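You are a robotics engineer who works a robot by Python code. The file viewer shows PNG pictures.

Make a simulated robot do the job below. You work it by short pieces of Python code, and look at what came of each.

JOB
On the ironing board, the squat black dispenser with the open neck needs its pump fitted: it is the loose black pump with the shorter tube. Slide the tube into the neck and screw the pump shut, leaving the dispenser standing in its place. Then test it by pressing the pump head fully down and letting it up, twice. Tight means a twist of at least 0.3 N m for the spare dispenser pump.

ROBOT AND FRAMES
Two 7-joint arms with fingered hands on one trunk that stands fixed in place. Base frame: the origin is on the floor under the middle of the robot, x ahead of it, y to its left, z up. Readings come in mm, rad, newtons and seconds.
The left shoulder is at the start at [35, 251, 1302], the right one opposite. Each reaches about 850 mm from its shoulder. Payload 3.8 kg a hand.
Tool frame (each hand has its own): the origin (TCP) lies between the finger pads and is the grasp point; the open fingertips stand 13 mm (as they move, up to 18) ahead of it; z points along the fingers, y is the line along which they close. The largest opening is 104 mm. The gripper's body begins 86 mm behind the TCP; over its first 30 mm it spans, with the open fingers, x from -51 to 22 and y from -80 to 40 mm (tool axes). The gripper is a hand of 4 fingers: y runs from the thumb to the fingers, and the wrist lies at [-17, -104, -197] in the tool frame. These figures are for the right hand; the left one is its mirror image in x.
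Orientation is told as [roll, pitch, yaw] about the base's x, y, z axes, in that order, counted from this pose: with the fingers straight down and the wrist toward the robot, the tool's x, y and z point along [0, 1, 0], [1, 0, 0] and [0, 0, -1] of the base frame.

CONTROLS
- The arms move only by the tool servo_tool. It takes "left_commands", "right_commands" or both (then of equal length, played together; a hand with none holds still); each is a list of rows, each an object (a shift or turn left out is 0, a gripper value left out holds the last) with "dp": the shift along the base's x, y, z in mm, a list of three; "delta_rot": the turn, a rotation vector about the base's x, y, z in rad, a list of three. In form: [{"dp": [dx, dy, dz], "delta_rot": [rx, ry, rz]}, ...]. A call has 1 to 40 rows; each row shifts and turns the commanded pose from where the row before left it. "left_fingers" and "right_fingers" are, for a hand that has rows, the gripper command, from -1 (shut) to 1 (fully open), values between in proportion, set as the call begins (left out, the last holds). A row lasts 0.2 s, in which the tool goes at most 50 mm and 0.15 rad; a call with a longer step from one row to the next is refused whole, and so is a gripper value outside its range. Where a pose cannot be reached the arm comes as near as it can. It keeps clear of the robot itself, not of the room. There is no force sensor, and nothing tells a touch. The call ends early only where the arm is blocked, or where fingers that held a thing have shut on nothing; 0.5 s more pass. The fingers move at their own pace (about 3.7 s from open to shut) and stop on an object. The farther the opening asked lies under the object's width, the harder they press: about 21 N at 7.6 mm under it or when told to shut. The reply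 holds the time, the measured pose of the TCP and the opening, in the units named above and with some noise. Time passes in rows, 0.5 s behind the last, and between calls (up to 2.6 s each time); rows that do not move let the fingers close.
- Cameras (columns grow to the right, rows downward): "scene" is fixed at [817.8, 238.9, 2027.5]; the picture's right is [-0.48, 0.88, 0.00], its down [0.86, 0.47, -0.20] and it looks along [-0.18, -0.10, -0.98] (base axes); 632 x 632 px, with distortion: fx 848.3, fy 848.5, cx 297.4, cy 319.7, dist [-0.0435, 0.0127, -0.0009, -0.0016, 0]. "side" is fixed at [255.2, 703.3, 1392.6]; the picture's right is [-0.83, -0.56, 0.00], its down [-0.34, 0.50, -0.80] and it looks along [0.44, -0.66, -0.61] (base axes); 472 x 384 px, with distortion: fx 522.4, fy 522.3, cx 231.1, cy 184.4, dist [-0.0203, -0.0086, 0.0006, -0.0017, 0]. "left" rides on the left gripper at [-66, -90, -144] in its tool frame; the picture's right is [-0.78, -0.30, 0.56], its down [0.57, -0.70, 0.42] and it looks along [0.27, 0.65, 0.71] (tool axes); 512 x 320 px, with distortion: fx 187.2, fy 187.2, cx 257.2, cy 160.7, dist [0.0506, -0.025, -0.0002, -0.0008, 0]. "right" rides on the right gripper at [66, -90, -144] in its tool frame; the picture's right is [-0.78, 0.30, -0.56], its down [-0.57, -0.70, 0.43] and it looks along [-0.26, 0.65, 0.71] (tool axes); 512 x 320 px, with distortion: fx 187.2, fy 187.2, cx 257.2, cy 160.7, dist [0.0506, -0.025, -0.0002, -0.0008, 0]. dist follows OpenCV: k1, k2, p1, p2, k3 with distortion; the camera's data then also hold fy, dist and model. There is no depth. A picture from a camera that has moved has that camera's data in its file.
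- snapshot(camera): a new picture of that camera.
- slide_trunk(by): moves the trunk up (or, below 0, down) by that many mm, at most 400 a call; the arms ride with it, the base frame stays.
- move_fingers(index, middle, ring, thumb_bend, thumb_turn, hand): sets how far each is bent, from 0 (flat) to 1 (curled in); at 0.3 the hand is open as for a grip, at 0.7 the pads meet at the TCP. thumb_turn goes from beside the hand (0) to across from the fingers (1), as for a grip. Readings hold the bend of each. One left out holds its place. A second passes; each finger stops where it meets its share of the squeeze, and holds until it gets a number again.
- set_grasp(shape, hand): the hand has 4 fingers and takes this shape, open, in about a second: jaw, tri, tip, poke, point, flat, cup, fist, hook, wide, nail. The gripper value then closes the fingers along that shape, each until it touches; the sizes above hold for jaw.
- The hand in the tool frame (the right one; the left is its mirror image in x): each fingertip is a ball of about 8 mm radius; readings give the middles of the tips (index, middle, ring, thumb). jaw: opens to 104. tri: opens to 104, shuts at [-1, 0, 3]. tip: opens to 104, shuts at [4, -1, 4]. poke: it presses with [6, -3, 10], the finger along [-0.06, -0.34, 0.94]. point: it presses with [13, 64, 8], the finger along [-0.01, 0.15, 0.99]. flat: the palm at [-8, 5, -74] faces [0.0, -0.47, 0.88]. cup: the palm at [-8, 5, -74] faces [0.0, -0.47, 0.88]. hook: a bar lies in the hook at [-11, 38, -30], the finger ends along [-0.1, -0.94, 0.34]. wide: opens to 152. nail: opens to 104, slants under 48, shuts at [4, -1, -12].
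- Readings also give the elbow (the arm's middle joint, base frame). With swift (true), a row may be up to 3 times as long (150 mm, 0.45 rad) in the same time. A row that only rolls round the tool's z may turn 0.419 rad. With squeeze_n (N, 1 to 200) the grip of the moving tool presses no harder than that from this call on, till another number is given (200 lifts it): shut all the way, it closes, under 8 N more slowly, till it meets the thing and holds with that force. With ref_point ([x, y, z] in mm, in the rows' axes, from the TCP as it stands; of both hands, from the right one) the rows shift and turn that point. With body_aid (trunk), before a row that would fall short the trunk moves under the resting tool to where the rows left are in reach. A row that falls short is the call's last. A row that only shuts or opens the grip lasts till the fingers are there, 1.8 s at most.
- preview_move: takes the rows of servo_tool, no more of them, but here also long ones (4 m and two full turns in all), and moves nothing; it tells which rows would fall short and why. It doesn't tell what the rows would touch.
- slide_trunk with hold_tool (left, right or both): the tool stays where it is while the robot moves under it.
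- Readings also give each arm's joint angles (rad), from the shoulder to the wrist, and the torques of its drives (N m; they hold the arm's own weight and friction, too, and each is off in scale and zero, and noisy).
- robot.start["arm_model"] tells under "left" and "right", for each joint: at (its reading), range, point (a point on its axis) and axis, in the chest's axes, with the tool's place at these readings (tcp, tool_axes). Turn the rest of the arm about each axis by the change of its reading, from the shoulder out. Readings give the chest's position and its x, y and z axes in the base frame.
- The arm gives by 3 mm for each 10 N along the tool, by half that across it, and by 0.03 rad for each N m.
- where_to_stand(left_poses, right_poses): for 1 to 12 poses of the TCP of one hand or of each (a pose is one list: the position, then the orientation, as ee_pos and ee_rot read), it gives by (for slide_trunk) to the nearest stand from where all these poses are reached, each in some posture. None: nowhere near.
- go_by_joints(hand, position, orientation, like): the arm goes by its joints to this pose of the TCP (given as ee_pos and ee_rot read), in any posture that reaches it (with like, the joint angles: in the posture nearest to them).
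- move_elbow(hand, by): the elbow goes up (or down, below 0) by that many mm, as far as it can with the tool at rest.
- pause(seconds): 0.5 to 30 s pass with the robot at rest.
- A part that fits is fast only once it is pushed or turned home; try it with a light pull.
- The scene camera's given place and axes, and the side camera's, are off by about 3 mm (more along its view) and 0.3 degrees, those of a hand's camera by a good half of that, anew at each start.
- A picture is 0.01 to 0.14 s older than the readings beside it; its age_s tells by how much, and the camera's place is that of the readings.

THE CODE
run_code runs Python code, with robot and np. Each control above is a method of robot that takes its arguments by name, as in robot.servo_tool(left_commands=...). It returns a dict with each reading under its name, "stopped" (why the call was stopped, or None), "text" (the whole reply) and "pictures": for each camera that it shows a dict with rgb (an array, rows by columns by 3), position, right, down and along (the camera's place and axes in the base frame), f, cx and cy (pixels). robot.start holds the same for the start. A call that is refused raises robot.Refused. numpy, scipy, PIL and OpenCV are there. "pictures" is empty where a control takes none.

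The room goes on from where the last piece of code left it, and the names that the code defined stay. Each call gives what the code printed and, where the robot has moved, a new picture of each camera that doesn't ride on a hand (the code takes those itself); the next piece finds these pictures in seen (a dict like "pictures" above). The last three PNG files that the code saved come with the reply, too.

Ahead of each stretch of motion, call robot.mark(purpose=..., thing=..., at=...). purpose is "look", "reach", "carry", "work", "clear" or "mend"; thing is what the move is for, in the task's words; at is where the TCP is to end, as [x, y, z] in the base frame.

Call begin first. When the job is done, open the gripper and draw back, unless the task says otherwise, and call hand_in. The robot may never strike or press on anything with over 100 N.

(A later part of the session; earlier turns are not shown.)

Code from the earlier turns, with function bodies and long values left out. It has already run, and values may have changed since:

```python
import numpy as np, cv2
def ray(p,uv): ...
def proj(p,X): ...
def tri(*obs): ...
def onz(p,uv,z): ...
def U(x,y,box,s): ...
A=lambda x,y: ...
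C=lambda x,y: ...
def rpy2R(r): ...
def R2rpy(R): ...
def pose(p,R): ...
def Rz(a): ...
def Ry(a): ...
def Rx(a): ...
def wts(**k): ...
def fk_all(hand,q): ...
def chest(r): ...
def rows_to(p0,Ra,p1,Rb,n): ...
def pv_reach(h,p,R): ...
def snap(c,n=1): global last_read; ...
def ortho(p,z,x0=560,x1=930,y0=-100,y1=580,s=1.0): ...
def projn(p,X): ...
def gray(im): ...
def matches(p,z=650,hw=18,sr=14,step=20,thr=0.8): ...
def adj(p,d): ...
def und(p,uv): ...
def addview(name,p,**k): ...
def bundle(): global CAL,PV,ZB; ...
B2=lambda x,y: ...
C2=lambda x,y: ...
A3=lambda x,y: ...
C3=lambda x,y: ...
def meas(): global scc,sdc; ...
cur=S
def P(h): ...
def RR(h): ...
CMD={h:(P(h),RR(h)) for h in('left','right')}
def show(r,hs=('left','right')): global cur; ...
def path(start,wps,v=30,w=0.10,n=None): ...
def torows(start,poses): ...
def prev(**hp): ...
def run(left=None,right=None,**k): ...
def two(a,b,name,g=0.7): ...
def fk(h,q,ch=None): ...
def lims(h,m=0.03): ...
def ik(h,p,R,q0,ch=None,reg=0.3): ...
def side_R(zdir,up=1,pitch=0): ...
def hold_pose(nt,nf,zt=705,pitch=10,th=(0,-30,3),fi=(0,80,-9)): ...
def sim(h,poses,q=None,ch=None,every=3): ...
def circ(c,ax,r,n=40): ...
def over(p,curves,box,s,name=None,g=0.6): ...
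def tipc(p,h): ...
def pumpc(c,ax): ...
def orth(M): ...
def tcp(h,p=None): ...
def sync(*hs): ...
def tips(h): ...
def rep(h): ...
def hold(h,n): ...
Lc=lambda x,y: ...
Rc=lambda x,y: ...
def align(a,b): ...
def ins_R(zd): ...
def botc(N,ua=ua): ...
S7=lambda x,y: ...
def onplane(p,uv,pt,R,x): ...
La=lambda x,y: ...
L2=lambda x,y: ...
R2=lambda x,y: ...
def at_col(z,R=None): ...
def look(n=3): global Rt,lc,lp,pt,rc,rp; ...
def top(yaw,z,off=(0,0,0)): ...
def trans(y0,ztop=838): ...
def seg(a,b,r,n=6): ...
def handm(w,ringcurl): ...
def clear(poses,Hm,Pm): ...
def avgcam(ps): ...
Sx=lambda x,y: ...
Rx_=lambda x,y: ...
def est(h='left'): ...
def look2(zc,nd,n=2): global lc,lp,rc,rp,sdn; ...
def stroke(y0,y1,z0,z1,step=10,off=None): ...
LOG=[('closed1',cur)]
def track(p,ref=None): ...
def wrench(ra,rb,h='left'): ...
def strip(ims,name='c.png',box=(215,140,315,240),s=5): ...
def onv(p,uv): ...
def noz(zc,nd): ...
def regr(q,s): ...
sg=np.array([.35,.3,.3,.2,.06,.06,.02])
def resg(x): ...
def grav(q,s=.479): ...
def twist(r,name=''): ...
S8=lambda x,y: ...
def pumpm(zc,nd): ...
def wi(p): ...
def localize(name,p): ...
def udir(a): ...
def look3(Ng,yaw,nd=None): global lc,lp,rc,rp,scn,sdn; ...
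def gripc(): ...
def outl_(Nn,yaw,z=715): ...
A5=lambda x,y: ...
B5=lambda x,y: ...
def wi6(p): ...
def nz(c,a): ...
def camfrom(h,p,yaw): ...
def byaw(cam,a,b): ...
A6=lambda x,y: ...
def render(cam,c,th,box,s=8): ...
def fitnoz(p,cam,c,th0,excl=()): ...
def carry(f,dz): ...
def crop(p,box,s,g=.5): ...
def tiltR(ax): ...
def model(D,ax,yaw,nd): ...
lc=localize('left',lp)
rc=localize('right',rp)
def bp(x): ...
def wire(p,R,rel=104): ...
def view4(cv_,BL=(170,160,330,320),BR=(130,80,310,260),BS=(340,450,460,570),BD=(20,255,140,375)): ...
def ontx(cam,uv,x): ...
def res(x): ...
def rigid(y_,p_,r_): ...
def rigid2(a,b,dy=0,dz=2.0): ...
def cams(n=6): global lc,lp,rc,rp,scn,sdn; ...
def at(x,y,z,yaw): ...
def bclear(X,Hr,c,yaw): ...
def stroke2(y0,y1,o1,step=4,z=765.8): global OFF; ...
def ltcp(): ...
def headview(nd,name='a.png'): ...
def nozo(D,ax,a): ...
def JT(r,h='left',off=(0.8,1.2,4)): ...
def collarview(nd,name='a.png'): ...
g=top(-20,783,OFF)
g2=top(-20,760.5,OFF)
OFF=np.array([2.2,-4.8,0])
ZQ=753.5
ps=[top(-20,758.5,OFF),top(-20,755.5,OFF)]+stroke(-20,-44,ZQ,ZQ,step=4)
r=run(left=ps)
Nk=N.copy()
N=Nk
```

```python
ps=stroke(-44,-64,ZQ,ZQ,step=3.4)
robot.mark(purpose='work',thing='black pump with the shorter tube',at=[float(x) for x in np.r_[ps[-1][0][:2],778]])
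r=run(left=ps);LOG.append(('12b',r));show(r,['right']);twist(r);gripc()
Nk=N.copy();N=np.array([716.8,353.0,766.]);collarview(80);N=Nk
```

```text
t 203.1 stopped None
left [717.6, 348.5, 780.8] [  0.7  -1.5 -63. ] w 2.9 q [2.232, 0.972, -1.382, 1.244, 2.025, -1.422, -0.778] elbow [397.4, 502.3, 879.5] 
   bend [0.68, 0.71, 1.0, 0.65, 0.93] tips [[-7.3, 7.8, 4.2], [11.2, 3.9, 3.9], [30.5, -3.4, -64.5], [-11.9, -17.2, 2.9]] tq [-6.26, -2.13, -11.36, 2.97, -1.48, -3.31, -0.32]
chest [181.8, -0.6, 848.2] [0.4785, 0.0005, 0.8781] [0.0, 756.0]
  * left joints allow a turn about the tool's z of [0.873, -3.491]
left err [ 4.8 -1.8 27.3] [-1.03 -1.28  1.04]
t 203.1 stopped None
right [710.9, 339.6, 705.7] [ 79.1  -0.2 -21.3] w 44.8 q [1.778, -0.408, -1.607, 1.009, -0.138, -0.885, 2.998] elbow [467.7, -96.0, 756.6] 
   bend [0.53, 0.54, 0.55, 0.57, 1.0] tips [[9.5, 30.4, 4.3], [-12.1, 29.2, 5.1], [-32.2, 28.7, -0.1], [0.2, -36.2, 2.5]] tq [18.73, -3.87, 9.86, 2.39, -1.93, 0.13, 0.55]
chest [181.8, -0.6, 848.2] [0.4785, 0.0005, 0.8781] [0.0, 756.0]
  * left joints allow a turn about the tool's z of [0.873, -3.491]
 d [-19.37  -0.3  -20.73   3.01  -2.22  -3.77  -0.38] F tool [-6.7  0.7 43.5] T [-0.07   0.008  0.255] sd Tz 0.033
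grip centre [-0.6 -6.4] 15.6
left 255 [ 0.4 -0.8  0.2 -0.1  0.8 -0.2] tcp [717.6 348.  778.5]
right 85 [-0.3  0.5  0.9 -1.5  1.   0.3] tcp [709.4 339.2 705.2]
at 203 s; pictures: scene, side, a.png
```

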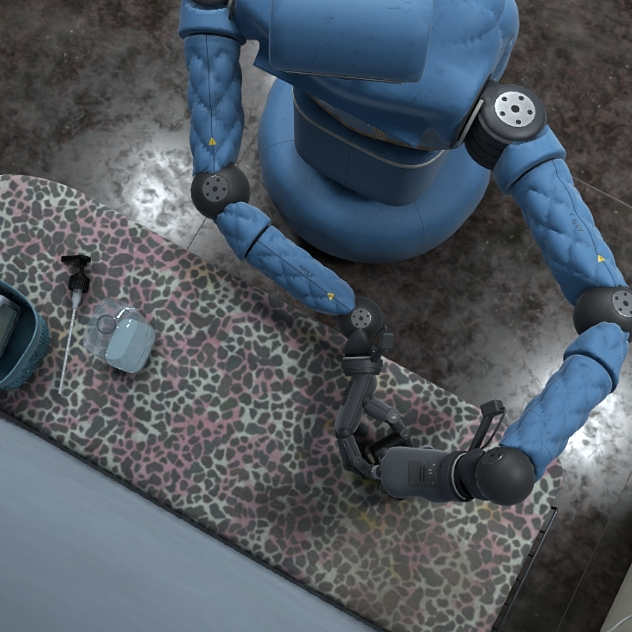

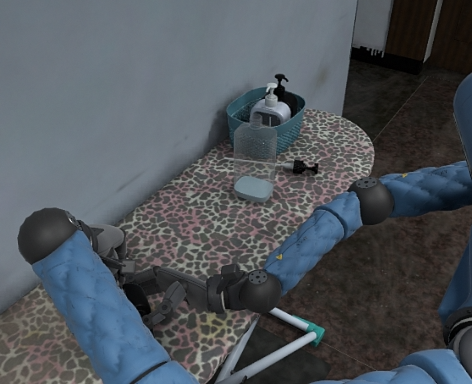

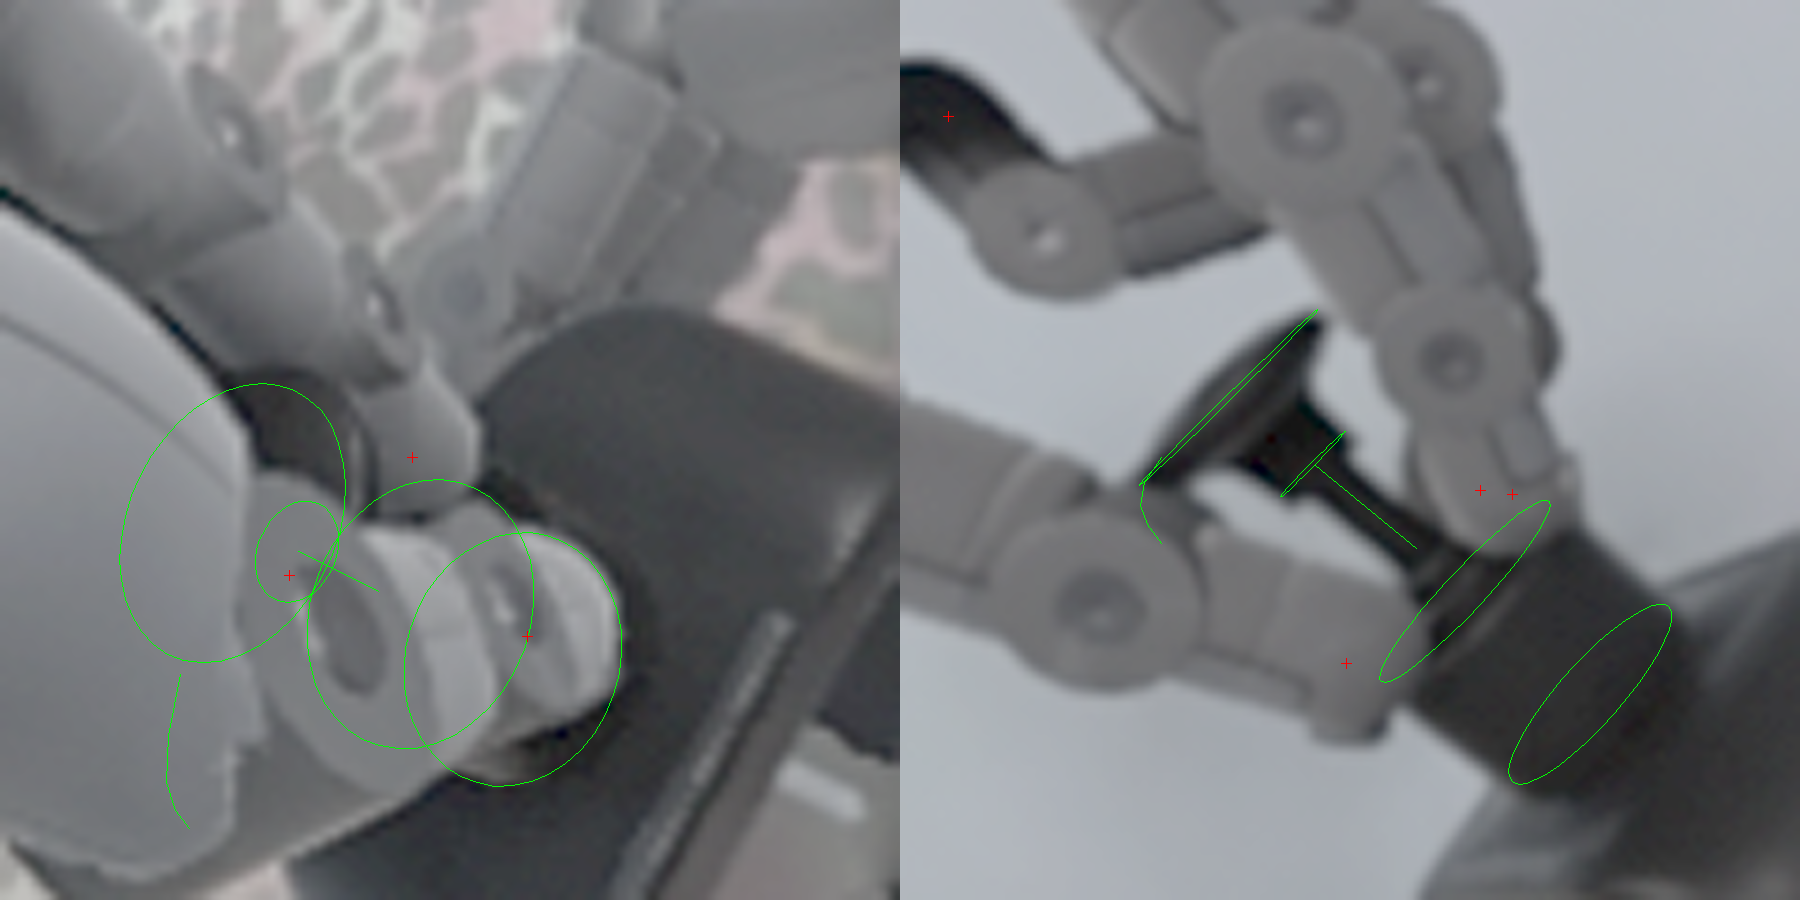

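```python
print(type(LOG),len(LOG))
it=LOG.items() if isinstance(LOG,dict) else LOG
for e in it:
    try:
        k,r=e
        print(k,'t',r['clock'],'pos',r['left_ee_pos'],'yaw',np.degrees(r['left_ee_rot'][2]).round(1),'w',r['left_width'],r['left_bend'],r['left_fingertips'])
        twist(r,'     ')
    except Exception as ex: print('?',ex,str(e)[:100])
collarview(95)
```

```text
d [-0.39 -1.49  0.51  1.19  0.87 -0.13 -0.1 ] F tool [-3.4 -0.5 -0.3] T [-0.004 -0.01   0.276] sd Tz 0.034
7b t 130.5 pos [732.9, 353.9, 767.9] yaw -44.1 w 13.9 [0.59, 0.71, 1.0, 0.63, 1.0] [[-8.1, 19.6, 4.6], [11.1, 7.2, 1.6], [31.3, -4.4, -64.6], [4.2, -15.4, 2.2]]
      d [-0.78 -0.78 -0.32  0.55  0.77 -0.63 -0.03] F tool [-3.5 -1.3  0.6] T [-0.04  -0.027  0.184] sd Tz 0.034
pre8 t 133.6 pos [723.3, 347.2, 767.8] yaw -55.1 w 47.7 [0.52, 0.52, 0.95, 0.52, 1.0] [[-9.8, 31.4, 4.2], [11.2, 31.2, 3.4], [30.1, -7.6, -53.9], [0.8, -32.0, 3.6]]
      d [ 0.23 -0.58  0.34 -0.19  0.06 -0.09 -0.02] F tool [-0.2 -0.1 -0.5] T [ 0.042 -0.006  0.042] sd Tz 0.034
closed8 t 137.1 pos [726.8, 353.8, 766.4] yaw -57.2 w 1.8 [0.71, 0.71, 1.0, 0.68, 1.0] [[-6.5, 2.2, 3.2], [11.1, 6.3, 0.9], [30.4, -3.5, -63.5], [1.9, -5.0, 0.4]]
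      d [ 0.78 -0.45  0.43  0.13  0.01  0.03  0.01] F tool [-0.   0.2 -1.1] T [ 0.072  0.008 -0.003] sd Tz 0.033
m8a t 140.7 pos [742.2, 396.5, 770.8] yaw -60.6 w 0.3 [0.71, 0.71, 1.0, 0.71, 1.0] [[-6.8, 3.5, 3.8], [11.1, 6.3, 0.9], [30.4, -3.5, -63.5], [2.1, -3.5, -0.3]]
      d [-0.23  0.54  0.02  0.1   0.28  0.14 -0.  ] F tool [ 0.1  0.3 -0.5] T [-0.116 -0.007  0.013] sd Tz 0.033
m8b t 144.3 pos [741.4, 395.1, 771.3] yaw -60.6 w 59.0 [0.47, 0.47, 0.95, 0.47, 0.99] [[-9.6, 37.5, 3.5], [10.6, 38.0, 3.8], [30.2, -6.6, -55.0], [0.3, -38.4, 3.4]]
      d [-0.18  0.01 -0.04 -0.05  0.18  0.13  0.05] F tool [ 0.   0.6 -0. ] T [-0.071 -0.006 -0.049] sd Tz 0.033
m8c t 148.3 pos [782.3, 420.8, 766.8] yaw -38.2 w 59.4 [0.47, 0.47, 0.95, 0.47, 0.99] [[-9.6, 37.5, 3.5], [10.6, 38.0, 3.8], [30.0, -5.9, -53.9], [0.3, -38.4, 3.4]]
      d [ 0.26 -0.45  0.43  0.31  0.07 -0.12 -0.03] F tool [-0.6 -0.1 -0.6] T [0.05  0.01  0.058] sd Tz 0.034
closed9 t 150.8 pos [782.5, 421.8, 766.9] yaw -38.2 w 21.6 [0.63, 0.63, 1.0, 0.6, 1.0] [[-8.5, 16.9, 4.6], [11.6, 17.4, 4.0], [29.5, -5.6, -63.2], [0.2, -22.5, 2.7]]
      d [ 0.21 -0.05  0.13  0.23  0.02 -0.02 -0.03] F tool [-0.1 -0.  -0.3] T [0.018 0.007 0.038] sd Tz 0.034
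set9 t 154.9 pos [718.6, 350.5, 767.3] yaw 12.0 w 20.1 [0.64, 0.63, 1.0, 0.6, 1.0] [[-8.4, 15.7, 4.0], [11.6, 17.4, 4.0], [29.9, -6.0, -63.5], [-1.3, -21.5, 3.3]]
      d [-0.32  0.69  0.43  0.34 -0.06 -0.05 -0.02] F tool [ 0.4 -0.5 -0.3] T [-0.055 -0.006  0.005] sd Tz 0.033
held9 t 159.5 pos [718.5, 350.5, 767.3] yaw 12.0 w 20.3 [0.64, 0.63, 1.0, 0.6, 1.0] [[-8.4, 15.7, 4.0], [11.6, 17.4, 4.0], [29.9, -6.0, -63.5], [-0.2, -21.7, 3.2]]
      d [ 0.21  0.49  0.06  0.05 -0.17 -0.06 -0.05] F tool [ 0.7 -0.  -0.4] T [-0.035  0.002  0.031] sd Tz 0.033
9a t 161.5 pos [716.8, 350.7, 766.4] yaw -9.8 w 20.2 [0.63, 0.64, 1.0, 0.6, 0.98] [[-8.5, 17.5, 4.1], [11.2, 15.4, 4.4], [29.9, -6.0, -63.5], [-5.4, -21.5, 2.3]]
      d [-0.28 -0.7  -0.39  0.75  0.36 -0.2  -0.23] F tool [-0.8 -1.4  0.6] T [0.017 0.013 0.282] sd Tz 0.034
9b t 163.4 pos [716.8, 351.5, 768.9] yaw -30.0 w 18.9 [0.62, 0.68, 1.0, 0.61, 1.0] [[-7.8, 18.7, 4.0], [10.7, 11.7, 2.4], [29.9, -6.0, -63.5], [6.8, -17.5, 0.7]]
      d [-0.94 -2.09  0.22  1.8   2.02 -0.49 -0.04] F tool [-7.5 -2.7 -0.3] T [-0.053 -0.071  0.394] sd Tz 0.034
pre10 t 167.3 pos [716.0, 350.0, 767.0] yaw 11.9 w 55.2 [0.49, 0.49, 0.95, 0.49, 1.0] [[-10.3, 35.4, 3.6], [10.9, 35.1, 4.4], [29.4, -7.1, -54.1], [-0.2, -36.9, 2.8]]
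      d [-0.25 -0.01 -0.01  0.6   0.27 -0.05 -0.06] F tool [-0.3 -1.4  0.1] T [-0.025 -0.002  0.065] sd Tz 0.033
closed10 t 171.0 pos [719.9, 347.6, 766.4] yaw 11.9 w 19.3 [0.63, 0.62, 1.0, 0.61, 1.0] [[-8.6, 17.1, 3.6], [10.9, 17.8, 3.9], [30.3, -4.9, -63.6], [-0.3, -20.6, 2.9]]
      d [ 0.01 -0.06  0.77  0.37 -0.11  0.1   0.01] F tool [-0.2 -0.1 -0.9] T [-0.052  0.011 -0.005] sd Tz 0.033
10a t 173.0 pos [717.2, 347.0, 767.5] yaw -9.4 w 19.0 [0.63, 0.63, 1.0, 0.61, 0.98] [[-8.6, 17.1, 3.6], [10.6, 16.7, 2.9], [29.6, -4.0, -64.4], [-4.9, -19.7, 3.1]]
      d [-0.61 -1.2   0.26  1.08  0.92  0.12 -0.14] F tool [-3.  -1.5  0.2] T [ 0.015 -0.028  0.3  ] sd Tz 0.034
10b t 174.5 pos [714.9, 344.2, 766.3] yaw -23.7 w 19.2 [0.7, 0.6, 1.0, 0.61, 1.0] [[-7.9, 10.4, 2.0], [11.2, 19.4, 5.4], [29.6, -4.0, -64.4], [0.4, -17.7, 2.5]]
      d [ 0.86  1.53  0.79 -0.67 -1.42  0.2  -0.34] F tool [ 5.4  1.4 -1.1] T [-0.003  0.07   0.168] sd Tz 0.034
pre11 t 178.1 pos [703.7, 351.3, 801.3] yaw -24.0 w 73.1 [0.42, 0.42, 0.95, 0.43, 0.99] [[-11.2, 43.4, 3.1], [10.7, 43.9, 4.4], [29.8, -6.9, -53.8], [-0.7, -45.6, 2.7]]
      d [ 0.18  0.15  0.52  0.11  0.11 -0.09 -0.01] F tool [-0.3 -1.  -0.9] T [-0.004 -0.001  0.019] sd Tz 0.034
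fork t 179.4 pos [703.8, 351.2, 801.2] yaw -24.0 w 43.7 [0.42, 0.42, 0.87, 0.67, 0.99] [[-11.2, 43.4, 3.1], [10.7, 43.9, 4.4], [30.6, -6.8, -37.7], [-4.3, -14.1, 3.2]]
      d [ 0.05  0.16  0.54  0.33 -0.   -0.07 -0.02] F tool [-0.1 -0.7 -0.6] T [-0.007  0.016  0.013] sd Tz 0.034
fork2 t 180.7 pos [703.8, 351.3, 801.2] yaw -24.0 w 44.6 [0.42, 0.42, 0.8, 0.67, 1.0] [[-11.2, 43.4, 3.1], [10.7, 43.9, 4.4], [28.5, -4.5, -22.6], [-1.0, -15.7, 2.2]]
      d [ 0.27  0.13  0.59  0.57  0.02 -0.09  0.01] F tool [-0.4 -1.  -0.9] T [-0.008  0.028 -0.021] sd Tz 0.034
fork3 t 182.0 pos [703.8, 351.3, 801.2] yaw -24.0 w 44.5 [0.42, 0.42, 0.72, 0.67, 1.0] [[-11.2, 43.4, 3.1], [10.7, 43.9, 4.4], [31.0, 8.2, -7.1], [-0.6, -14.0, 3.2]]
      d [ 0.15  0.1   0.45  0.42  0.01 -0.03 -0.02] F tool [-0.2 -0.6 -0.6] T [-0.011  0.019  0.018] sd Tz 0.034
11a t 186.1 pos [705.2, 351.3, 802.7] yaw -53.3 w 40.8 [0.42, 0.42, 0.69, 0.67, 1.0] [[-11.2, 43.4, 3.1], [10.7, 43.9, 4.4], [30.2, 9.3, 1.8], [-0.4, -11.2, 2.0]]
      d [ 0.23  0.05  0.49  0.51 -0.14  0.05  0.01] F tool [ 0.2  0.1 -0.4] T [ 0.063  0.028 -0.036] sd Tz 0.034
11b t 187.6 pos [706.0, 355.1, 801.8] yaw -63.0 w 39.3 [0.42, 0.42, 0.7, 0.67, 1.0] [[-11.2, 43.4, 3.1], [10.7, 43.9, 4.4], [29.4, 7.8, 0.2], [3.1, -8.3, 1.0]]
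      d [ 0.06 -0.06  0.73  0.39  0.24  0.35 -0.07] F tool [ 0.4  1.2 -0.8] T [-0.061  0.004  0.089] sd Tz 0.033
11c t 189.2 pos [708.4, 357.9, 804.7] yaw -77.1 w 33.8 [0.42, 0.42, 0.71, 0.74, 1.0] [[-11.2, 43.4, 3.1], [10.7, 43.9, 4.4], [30.5, 6.2, -1.1], [-2.9, -3.7, -0.5]]
      d [-0.72 -1.44 -0.06  0.15  0.46  0.2  -0.01] F tool [-0.2  2.6  1. ] T [-0.066 -0.011  0.052] sd Tz 0.033
pre12 t 190.4 pos [708.7, 357.6, 804.2] yaw -77.1 w 75.1 [0.42, 0.42, 0.7, 0.44, 0.99] [[-11.2, 43.4, 3.1], [10.7, 43.9, 4.4], [29.2, 7.8, 0.4], [-0.7, -45.1, 3.1]]
      d [0.25 0.36 0.11 0.32 0.11 0.04 0.01] F tool [-0.2  0.1 -0.5] T [-0.019  0.008 -0.007] sd Tz 0.033
pre12b t 193.1 pos [714.7, 352.7, 787.5] yaw -20.1 w 41.6 [0.54, 0.54, 0.95, 0.54, 1.0] [[-8.2, 28.7, 4.1], [10.8, 29.1, 3.8], [29.9, -6.2, -54.4], [0.3, -29.3, 2.9]]
      d [ 0.37  0.5   0.22  0.58 -0.11 -0.17  0.04] F tool [ 0.  -1.2 -0.6] T [-0.025  0.035 -0.09 ] sd Tz 0.034
12p t 196.6 pos [716.0, 349.7, 780.4] yaw -20.0 w 15.4 [0.63, 0.65, 0.95, 0.65, 1.0] [[-7.9, 16.4, 3.9], [11.1, 15.3, 3.4], [29.9, -6.2, -54.4], [0.4, -17.6, 4.8]]
      d [-5.05 -0.57 -6.21  0.53  0.16 -0.85 -0.13] F tool [-0.6  2.1 12.4] T [ 0.008 -0.009  0.076] sd Tz 0.034
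12q t 198.5 pos [716.2, 349.7, 779.9] yaw -20.1 w 8.4 [0.7, 0.7, 0.97, 0.63, 1.0] [[-6.8, 8.1, 3.7], [11.4, 7.9, 3.2], [29.8, -6.7, -59.0], [0.2, -20.4, 3.0]]
      d [-12.86   0.47 -16.16   1.27   0.13  -2.49  -0.21] F tool [-0.2  3.4 31.4] T [-0.064 -0.019 -0.038] sd Tz 0.034
12a t 201.0 pos [715.9, 349.8, 780.2] yaw -43.1 w 5.4 [0.69, 0.71, 0.99, 0.64, 0.97] [[-7.3, 7.8, 4.2], [10.8, 6.2, 3.3], [30.0, -5.8, -58.6], [-6.1, -18.2, 3.3]]
      d [-18.46  -1.39 -21.73   2.91  -1.39  -3.06  -0.45] F tool [-1.4  5.7 44.2] T [-0.066  0.005  0.177] sd Tz 0.034
12b t 203.1 pos [717.6, 348.5, 780.8] yaw -63.0 w 2.9 [0.68, 0.71, 1.0, 0.65, 0.93] [[-7.3, 7.8, 4.2], [11.2, 3.9, 3.9], [30.5, -3.4, -64.5], [-11.9, -17.2, 2.9]]
      d [-19.37  -0.3  -20.73   3.01  -2.22  -3.77  -0.38] F tool [-6.7  0.7 43.5] T [-0.07   0.008  0.255] sd Tz 0.033
left 255 [ 0.4 -0.8  0.2 -0.1  0.8 -0.2] tcp [717.6 348.  778.5]
right 85 [-0.3  0.5  0.9 -1.5  1.   0.3] tcp [709.4 339.2 705.2]
at 203 s; pictures: a.png
```

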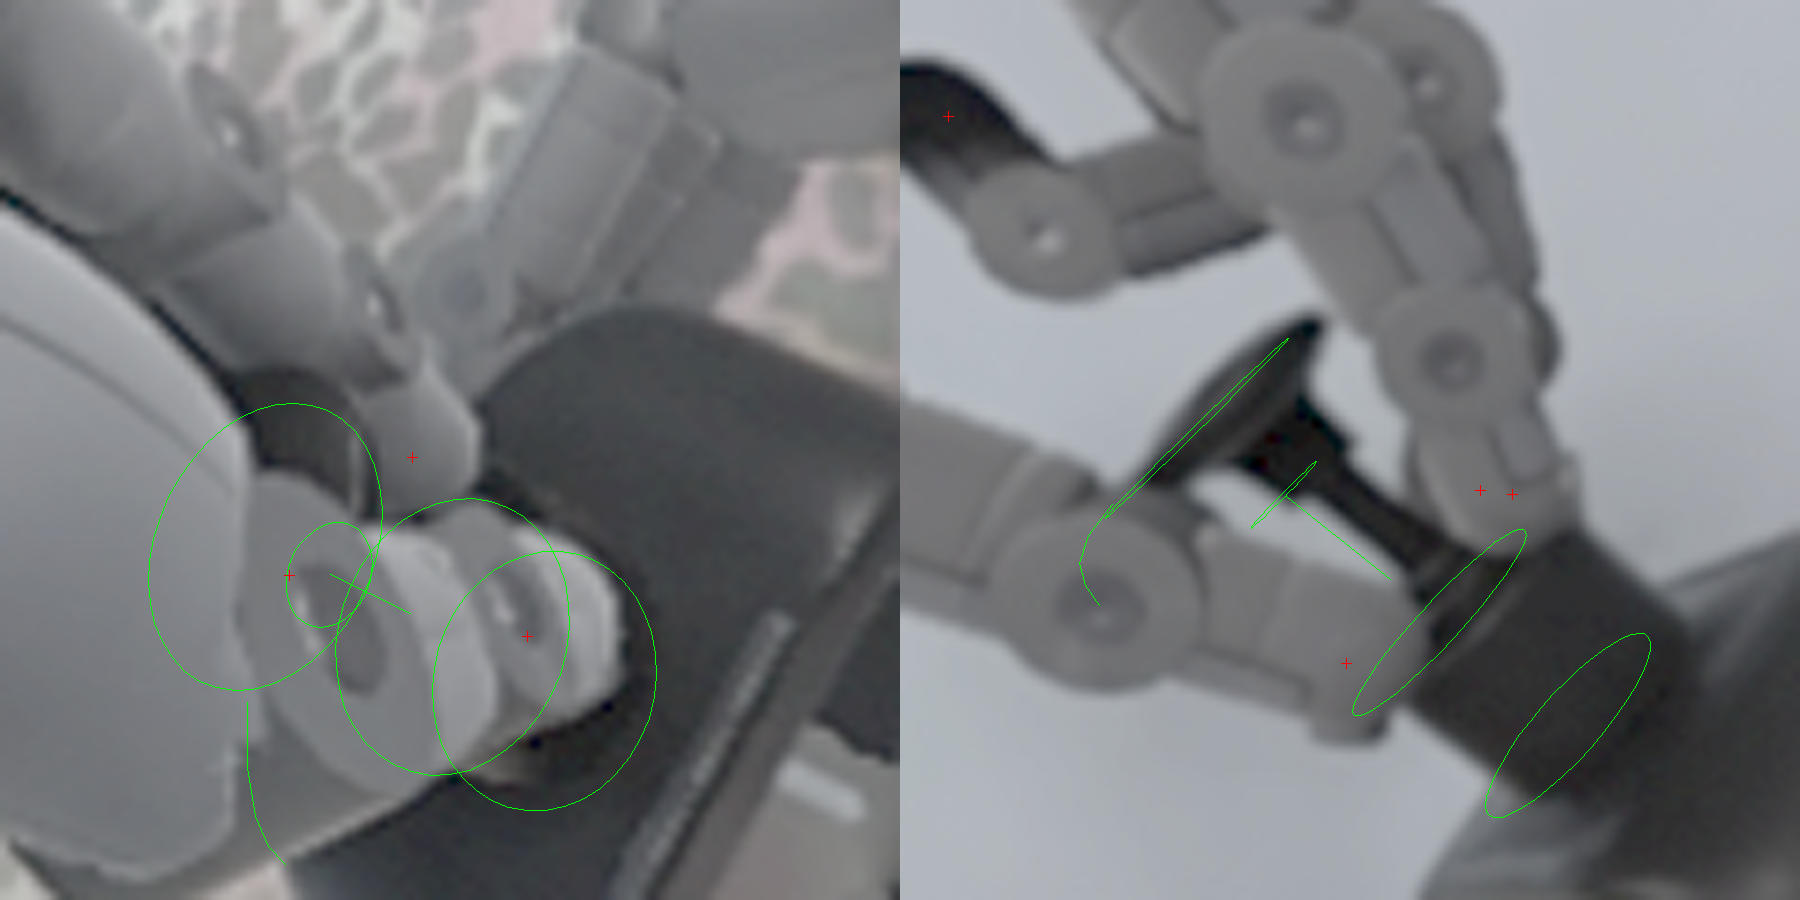

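```python
def twist2(r,c=None,name=''):
    t=np.array(r['left_fingertips'])[[0,1,3],:2]
    if c is None: c=np.linalg.solve(2*(t[1:]-t[0]),(t[1:]**2).sum(1)-(t[0]**2).sum())
    q=r['left_joint angles'];p,R,Pj,Ax=fk('left',q,chest(r));p=p+R@[c[0],c[1],10]
    J=np.vstack([R.T@np.cross(Ax,p-Pj).T/1000,R.T@Ax.T]);d=np.array(r['left_joint torques'])-grav(q)
    Am=np.vstack([J.T/sg[:,None],np.diag([0,0,0,1/.1,1/.08,0])]);x=np.linalg.lstsq(Am,np.r_[d/sg,np.zeros(6)],rcond=None)[0]
    print(name,'c',np.round(c,1),'r',np.linalg.norm(t[0]-c).round(1),'d',d.round(2),'F',x[:3].round(1),'T',x[3:].round(3))
LG=dict(LOG) if not isinstance(LOG,dict) else LOG
for k in ['12p','12q','12a','12b']: twist2(LG[k],name=k)
robot.mark(purpose='work',thing='pump collar (screw the pump shut)',at=[717,348,779])
r=robot.move_fingers(thumb_bend=0.625,hand='left');show(r)
def log(k):
    if isinstance(LOG,dict): LOG[k]=cur
    else: LOG.append((k,cur))
log('12c');twist(cur);twist2(cur)
N=np.array([716.0,353.0,760.5]);collarview(95)
```

```text
12p c [0.7 0.5] r 18.1 d [-5.05 -0.57 -6.21  0.53  0.16 -0.85 -0.13] F [-0.5  2.1 12.4] T [ 0.017 -0.025  0.086]
12q c [ 2.2 -4.8] r 15.7 d [-12.86   0.47 -16.16   1.27   0.13  -2.49  -0.21] F [-0.1  2.7 31.9] T [-0.062 -0.036 -0.02 ]
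12a c [ 0.7 -4.9] r 15.0 d [-18.46  -1.39 -21.73   2.91  -1.39  -3.06  -0.45] F [-1.7  4.8 44.7] T [-0.028  0.052  0.153]
12b c [-0.6 -6.4] r 15.6 d [-19.37  -0.3  -20.73   3.01  -2.22  -3.77  -0.38] F [-7.1  0.  44.2] T [0.009 0.057 0.262]
t 204.4 stopped None
left [715.8, 349.5, 781.2] [  1.   -1.4 -63.5] w 10.6 q [2.231, 0.972, -1.381, 1.244, 2.026, -1.426, -0.789] elbow [397.4, 502.3, 879.5] 
   bend [0.69, 0.71, 1.0, 0.68, 0.92] tips [[-6.9, 8.8, 3.4], [11.6, 5.5, 1.7], [30.5, -3.4, -64.5], [-11.8, -17.2, 4.3]] tq [-5.68, -2.51, -11.24, 2.53, -1.6, -2.82, -0.14]
right [709.2, 340.6, 704.5] [ 79.1  -0.3 -20.8] w 44.9 q [1.778, -0.405, -1.609, 1.009, -0.14, -0.874, 2.998] elbow [467.7, -96.0, 756.6] 
   bend [0.53, 0.54, 0.55, 0.57, 1.0] tips [[8.9, 29.6, 4.6], [-10.7, 29.0, 2.6], [-32.2, 28.7, -0.1], [0.2, -36.2, 2.5]] tq [19.07, -4.21, 9.99, 2.45, -1.77, 0.1, 0.5]
chest [181.6, -0.4, 848.3] [0.4783, 0.0008, 0.8782] [0.0, 756.0]
 d [-18.79  -0.69 -20.61   2.57  -2.35  -3.28  -0.2 ] F tool [-5.5  2.  43.1] T [-0.038  0.007  0.005] sd Tz 0.033
 c [ 0. -6.] r 16.3 d [-18.79  -0.69 -20.61   2.57  -2.35  -3.28  -0.2 ] F [-5.9  1.4 43.7] T [0.053 0.052 0.016]
left 257 [ 0.3 -0.8  0.7 -0.6  0.2 -0.2] tcp [716.7 348.3 778.3]
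right 86 [-1.   0.4  0.1  0.1  2.3  0.5] tcp [709.  339.9 705.2]
at 204 s; pictures: scene, side, a.png
```

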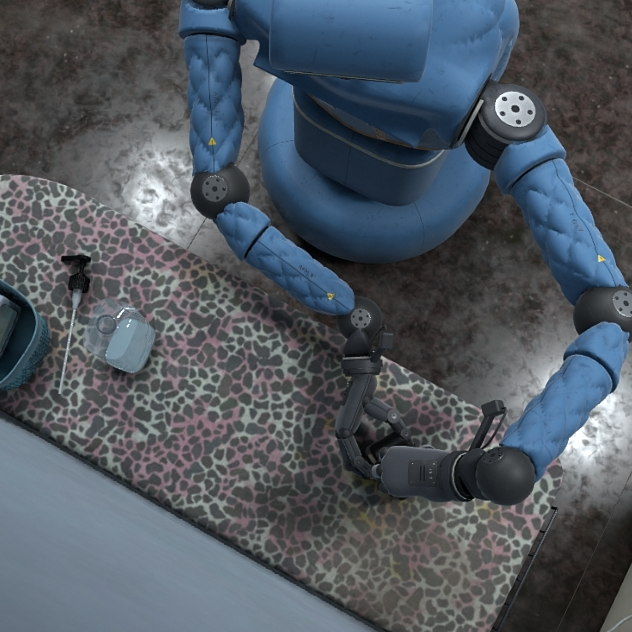

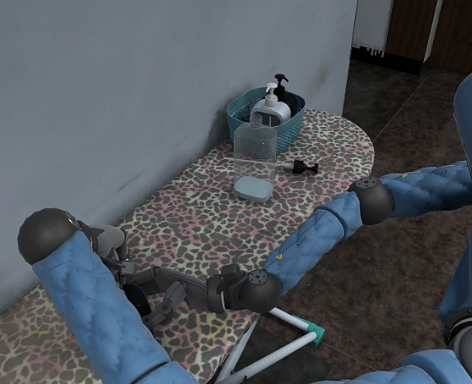

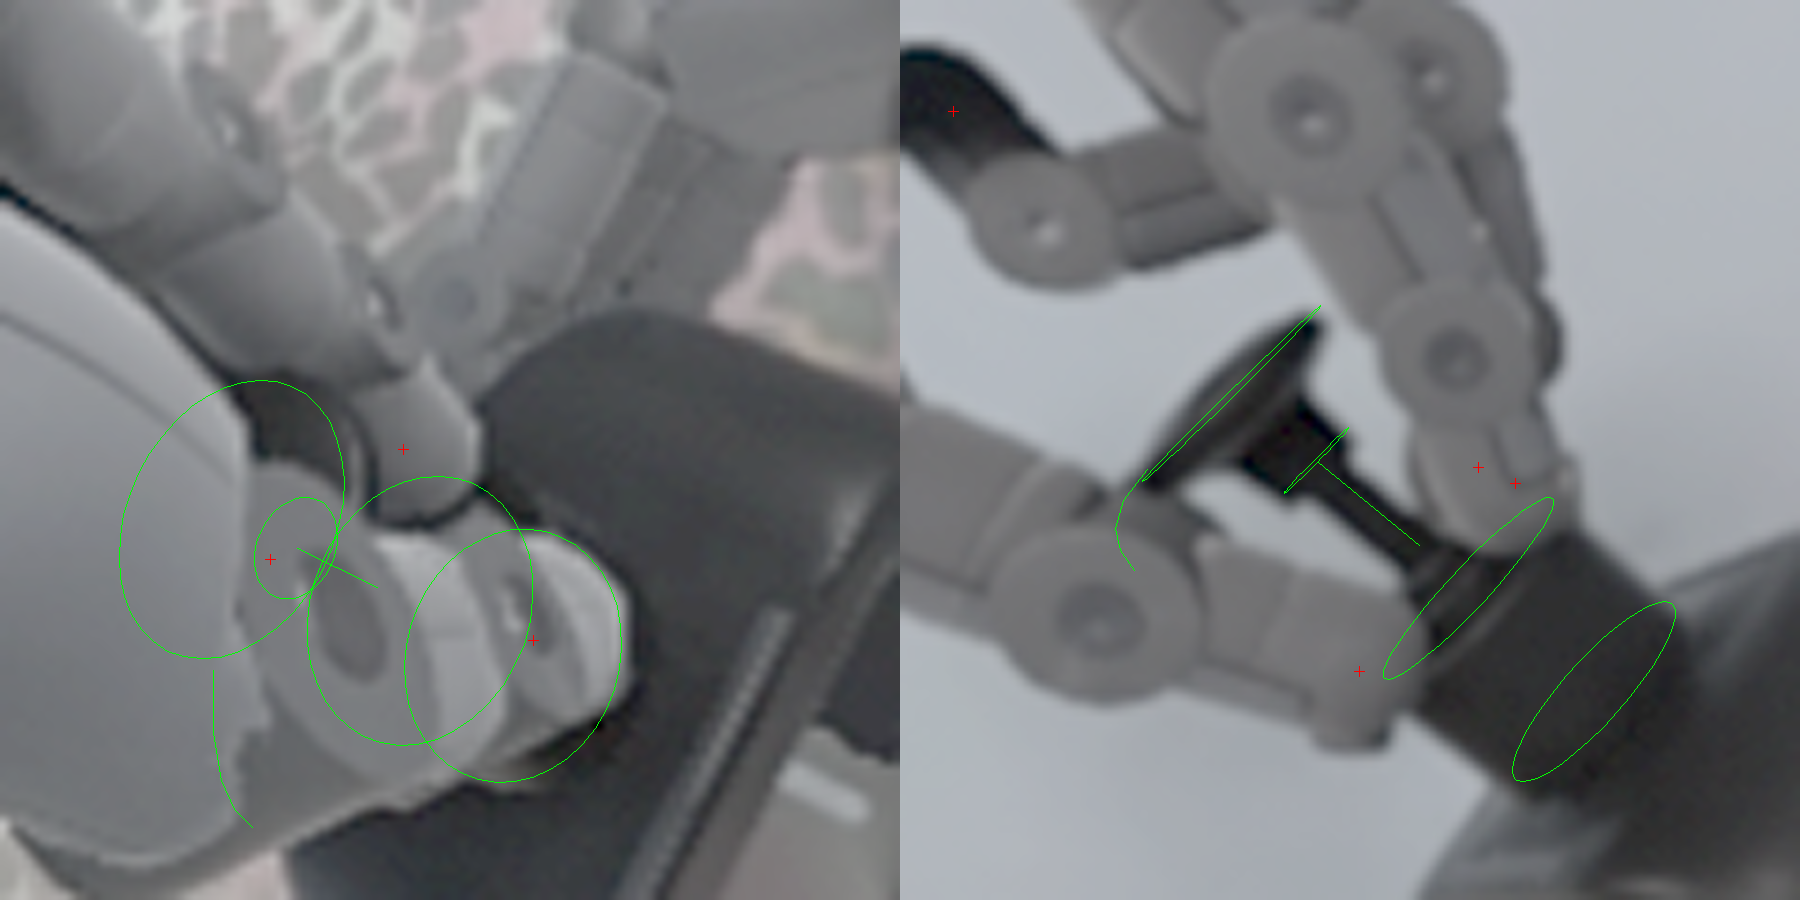

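```python
r=robot.move_fingers(thumb_turn=1.0,thumb_bend=0.625,hand='left');show(r,['left'])
log('12d');twist(cur);twist2(cur);collarview(95)
```

```text
t 205.7 stopped None
left [715.4, 345.0, 779.4] [  1.   -2.  -63.8] w 19.7 q [2.224, 0.977, -1.377, 1.258, 2.035, -1.414, -0.789] elbow [395.2, 500.7, 880.3] 
   bend [0.71, 0.72, 1.0, 0.6, 1.0] tips [[-7.5, 4.7, 2.8], [10.5, 3.9, 1.3], [30.5, -3.4, -64.5], [3.5, -27.9, 3.0]] tq [-4.39, 1.11, -10.61, 1.24, -3.48, -3.18, -0.23]
chest [182.5, 0.0, 847.8] [0.4787, 0.0002, 0.878] [0.0, 756.0]
 d [-17.45   2.87 -20.02   1.29  -4.24  -3.65  -0.29] F tool [-1.5 -5.2 41.1] T [ 0.195  0.051 -0.18 ] sd Tz 0.033
 c [  0.8 -10.6] r 17.5 d [-17.45   2.87 -20.02   1.29  -4.24  -3.65  -0.29] F [-2.3 -5.9 41.7] T [ 0.409  0.213 -0.242]
left 251 [-1.   0.5 -0.4  1.2  0.4 -0.9] tcp [716.5 344.8 777.4]
right 86 [-0.4 -0.4  0.1 -2.9  2.3 -1. ] tcp [709.  340.  705.1]
at 206 s; pictures: scene, side, a.png
```

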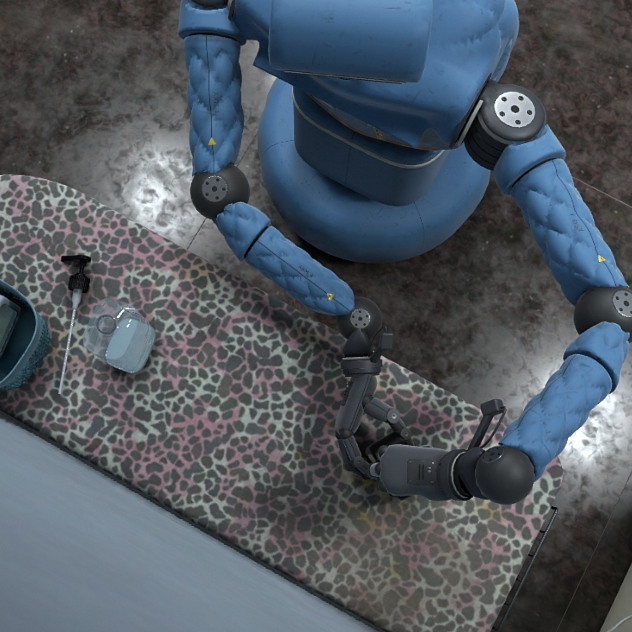

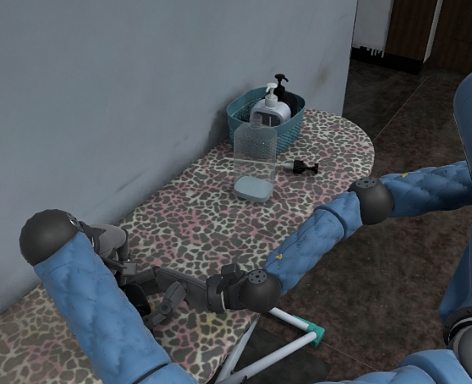

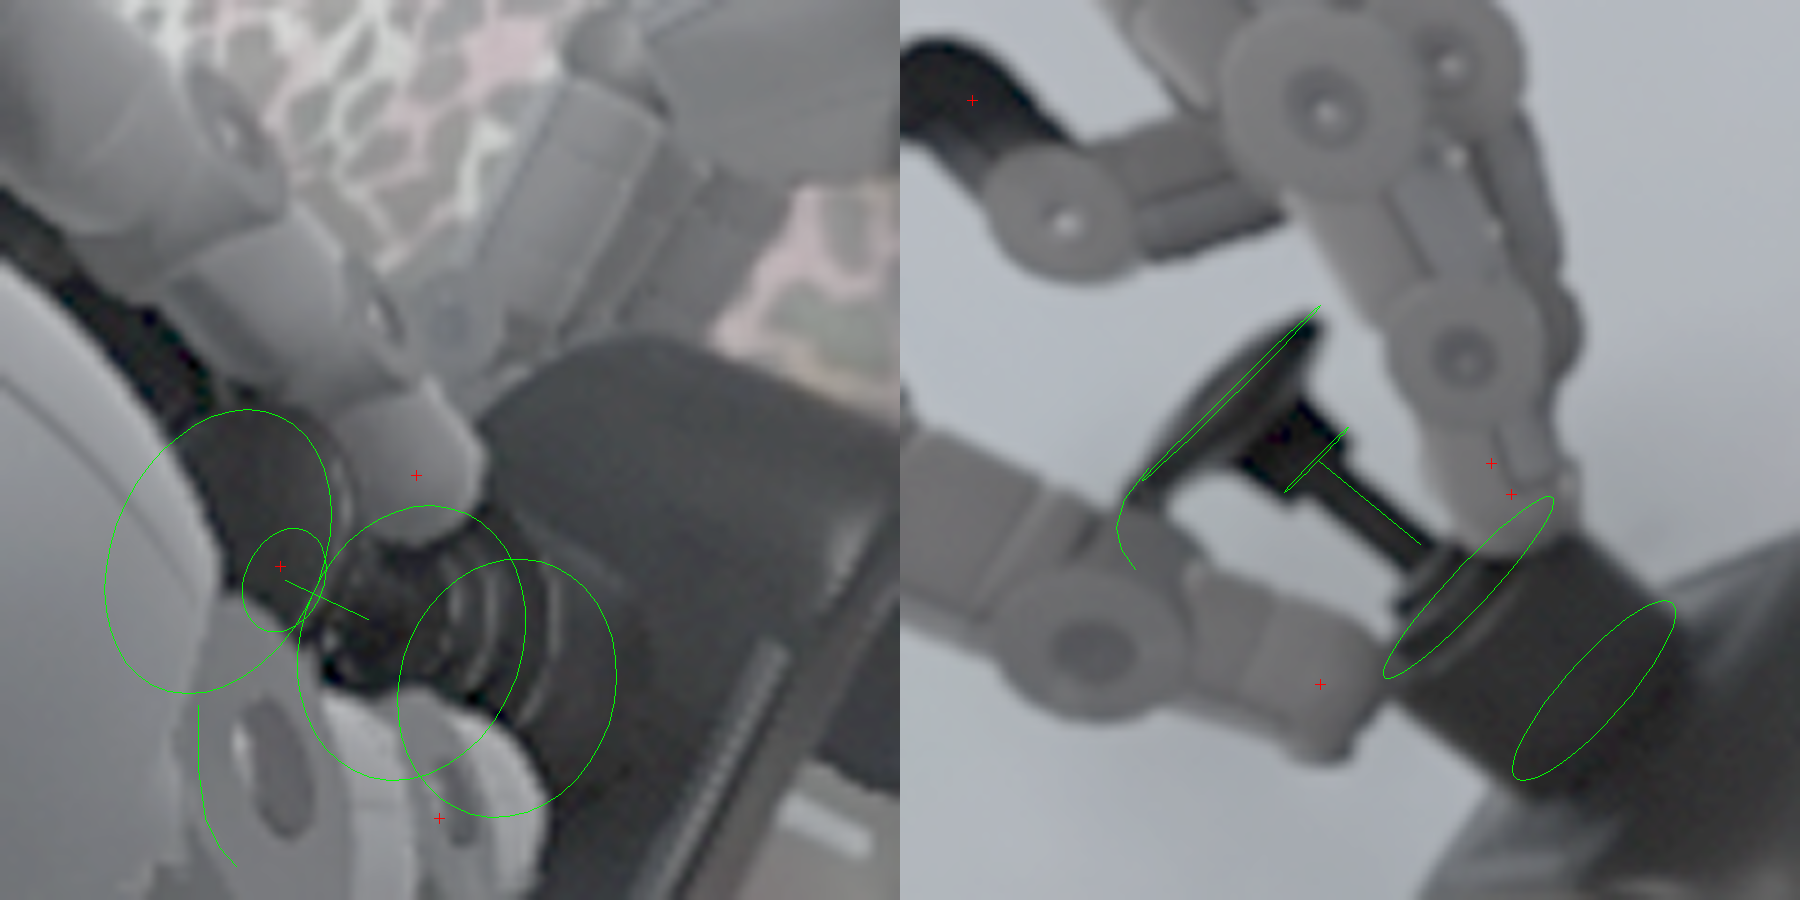

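```python
LG=dict(LOG) if not isinstance(LOG,dict) else LOG
print(list(LG.keys()));print(sg)
def Jb(h,r,pt):
    q=r[h+'_joint angles'];p,R,Pj,Ax=fk(h,q,chest(r))
    return np.vstack([np.cross(Ax,pt-Pj).T/1000,Ax.T])
pt=np.array([716,352.5,762.])
print(Jb('left',LG['9b'],pt).round(3));print(Jb('left',LG['12b'],pt).round(3));print(Jb('right',LG['9b'],pt).round(3))
for k in ['held9','9a','9b','pre10','closed10','10a','10b','pre11','fork','fork2','fork3','11a','pre12','pre12b','12p','12q','12a','12b','12c','12d']:
    r=LG[k];print(k.ljust(9),r['right_joint torques'],r['right_fingertips'],r['right_bend'])
```

```text
['closed1', 'end1', 'open1', 'pre2', 'closed2', 'end2', 'pre3', 'closed3', 'mid3', 'end3', 'pre4', 'closed4', '4a', '4b', '4c', '4d', 'open4', 'pre5', 'closed5', '5a', '5b', '5c', 'm0', 'm1', 'pre6', 'closed6', '6a', '6b', 'm2', 'm3', 'closed7', '7a', '7b', 'pre8', 'closed8', 'm8a', 'm8b', 'm8c', 'closed9', 'set9', 'held9', '9a', '9b', 'pre10', 'closed10', '10a', '10b', 'pre11', 'fork', 'fork2', 'fork3', '11a', '11b', '11c', 'pre12', 'pre12b', '12p', '12q', '12a', '12b', '12c', '12d']
[0.35 0.3  0.3  0.2  0.06 0.06 0.02]
[[ 0.078 -0.099  0.079 -0.157 -0.112  0.182 -0.012]
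 [ 0.001  0.492 -0.081 -0.297 -0.199 -0.098 -0.041]
 [ 0.518 -0.021  0.416 -0.032  0.014  0.105  0.008]
 [-0.    -0.198 -0.447  0.302 -0.841 -0.479 -0.529]
 [-1.     0.001 -0.89  -0.057  0.454 -0.878  0.3  ]
 [ 0.001  0.98  -0.089 -0.951 -0.294  0.014  0.794]]
[[ 0.079 -0.102  0.075 -0.125 -0.088  0.218 -0.043]
 [-0.     0.499 -0.092 -0.262 -0.209 -0.068 -0.033]
 [ 0.519 -0.017  0.371 -0.012  0.078  0.069  0.007]
 [-0.    -0.164 -0.556  0.314 -0.907 -0.389 -0.292]
 [-1.    -0.    -0.826 -0.106  0.26  -0.816  0.549]
 [-0.     0.986 -0.093 -0.944 -0.331  0.427  0.783]]
[[ 0.078  0.578  0.128 -0.432  0.044 -0.157  0.041]
 [ 0.001 -0.519 -0.067  0.235 -0.017  0.17  -0.054]
 [ 0.518 -0.172  0.33   0.114 -0.153  0.013  0.044]
 [-0.    -0.286  0.882  0.272  0.134  0.139  0.843]
 [-1.    -0.001  0.39   0.033  0.988  0.053  0.517]
 [ 0.001 -0.958 -0.264  0.962 -0.072  0.989 -0.146]]
held9     [14.61, -4.25, 6.64, 2.28, -0.83, 0.04, -0.01] [[9.4, 30.1, 4.6], [-11.1, 30.1, 3.8], [-31.3, 28.2, 0.0], [-0.1, -35.1, 3.8]] [0.52, 0.53, 0.54, 0.53, 1.0]
9a        [14.81, -5.09, 7.07, 2.57, -1.06, 0.39, 0.05] [[9.4, 30.1, 4.6], [-10.8, 30.8, 2.6], [-31.3, 28.2, 0.0], [-0.1, -35.1, 3.8]] [0.52, 0.53, 0.55, 0.53, 1.0]
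9b        [14.41, -4.48, 6.22, 2.33, -0.59, 0.75, -0.16] [[9.7, 29.8, 4.6], [-10.8, 30.8, 2.6], [-31.5, 26.5, -0.1], [-0.2, -35.4, 3.2]] [0.53, 0.54, 0.55, 0.53, 1.0]
pre10     [14.62, -3.91, 6.69, 2.1, -0.8, 0.08, -0.02] [[9.8, 31.7, 3.6], [-11.0, 30.7, 3.6], [-32.3, 28.4, -0.5], [-0.3, -34.2, 3.6]] [0.51, 0.52, 0.54, 0.57, 1.0]
closed10  [14.4, -4.72, 6.66, 2.66, -0.78, 0.23, -0.06] [[9.8, 31.2, 4.1], [-11.5, 29.7, 3.0], [-32.1, 27.7, 0.2], [-0.4, -35.6, 2.6]] [0.52, 0.53, 0.55, 0.57, 1.0]
10a       [13.07, -5.83, 5.61, 2.72, -0.53, 0.78, -0.2] [[9.8, 31.2, 4.1], [-11.5, 29.7, 3.0], [-32.1, 27.7, 0.2], [-0.4, -35.6, 2.6]] [0.52, 0.53, 0.55, 0.57, 1.0]
10b       [13.21, -5.12, 5.64, 2.82, -0.41, 0.5, -0.23] [[9.8, 31.2, 4.1], [-11.5, 29.7, 3.0], [-32.1, 27.7, 0.2], [-0.4, -35.6, 2.6]] [0.52, 0.53, 0.55, 0.57, 1.0]
pre11     [14.97, -4.47, 6.94, 2.6, -0.91, 0.06, -0.01] [[9.8, 31.2, 4.1], [-11.5, 29.7, 3.0], [-32.1, 27.7, 0.2], [-0.4, -35.6, 2.6]] [0.52, 0.53, 0.54, 0.55, 1.0]
fork      [14.93, -4.34, 6.95, 2.5, -0.94, 0.07, 0.01] [[9.8, 31.2, 4.1], [-11.5, 29.7, 3.0], [-32.1, 27.7, 0.2], [-0.4, -35.6, 2.6]] [0.52, 0.53, 0.54, 0.55, 1.0]
fork2     [14.89, -4.69, 6.86, 2.48, -0.94, 0.09, 0.0] [[9.8, 31.2, 4.1], [-11.5, 29.7, 3.0], [-32.1, 27.7, 0.2], [-0.4, -35.6, 2.6]] [0.52, 0.53, 0.54, 0.57, 1.0]
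fork3     [15.07, -4.59, 6.95, 2.5, -0.91, 0.07, 0.01] [[9.8, 31.2, 4.1], [-11.5, 29.7, 3.0], [-32.1, 27.7, 0.2], [-0.4, -35.6, 2.6]] [0.52, 0.53, 0.54, 0.57, 1.0]
11a       [14.82, -4.32, 6.57, 2.91, -0.82, 0.16, -0.08] [[9.8, 31.2, 4.1], [-11.5, 29.7, 3.0], [-31.8, 27.8, 1.0], [0.1, -34.6, 2.2]] [0.52, 0.53, 0.54, 0.57, 1.0]
pre12     [14.45, -3.5, 6.86, 2.21, -0.87, -0.02, -0.02] [[9.8, 31.2, 4.1], [-10.8, 30.8, 4.1], [-31.6, 28.9, -0.5], [-1.9, -35.2, 2.7]] [0.52, 0.53, 0.54, 0.55, 1.0]
pre12b    [14.93, -4.33, 6.93, 2.26, -0.96, 0.09, 0.0] [[9.8, 31.2, 4.1], [-10.8, 30.8, 4.1], [-32.3, 28.2, -0.9], [-0.6, -34.8, 3.0]] [0.52, 0.53, 0.54, 0.56, 1.0]
12p       [15.81, -3.93, 7.21, 1.8, -0.89, -0.16, -0.03] [[9.8, 31.2, 4.1], [-10.8, 30.8, 4.1], [-32.0, 28.9, 0.6], [-0.4, -35.3, 2.9]] [0.52, 0.53, 0.54, 0.57, 1.0]
12q       [16.65, -2.98, 7.93, 1.62, -1.25, -0.5, 0.32] [[9.5, 30.4, 4.3], [-10.8, 30.8, 4.1], [-32.2, 28.7, -0.1], [-0.4, -35.3, 2.9]] [0.53, 0.53, 0.54, 0.57, 1.0]
12a       [18.17, -2.95, 9.14, 2.53, -1.66, -0.39, 0.47] [[9.5, 30.4, 4.3], [-10.8, 30.8, 4.1], [-32.2, 28.7, -0.1], [-0.1, -35.5, 2.3]] [0.53, 0.53, 0.54, 0.57, 1.0]
12b       [18.73, -3.87, 9.86, 2.39, -1.93, 0.13, 0.55] [[9.5, 30.4, 4.3], [-12.1, 29.2, 5.1], [-32.2, 28.7, -0.1], [0.2, -36.2, 2.5]] [0.53, 0.54, 0.55, 0.57, 1.0]
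12c       [19.07, -4.21, 9.99, 2.45, -1.77, 0.1, 0.5] [[8.9, 29.6, 4.6], [-10.7, 29.0, 2.6], [-32.2, 28.7, -0.1], [0.2, -36.2, 2.5]] [0.53, 0.54, 0.55, 0.57, 1.0]
12d       [19.0, -3.61, 9.82, 2.15, -1.89, -0.06, 0.6] [[8.9, 29.6, 4.6], [-10.7, 29.0, 2.6], [-32.2, 28.7, -0.1], [0.2, -36.2, 2.5]] [0.53, 0.54, 0.55, 0.57, 1.0]
at 206 s; pictures: none, as the robot has not moved
```

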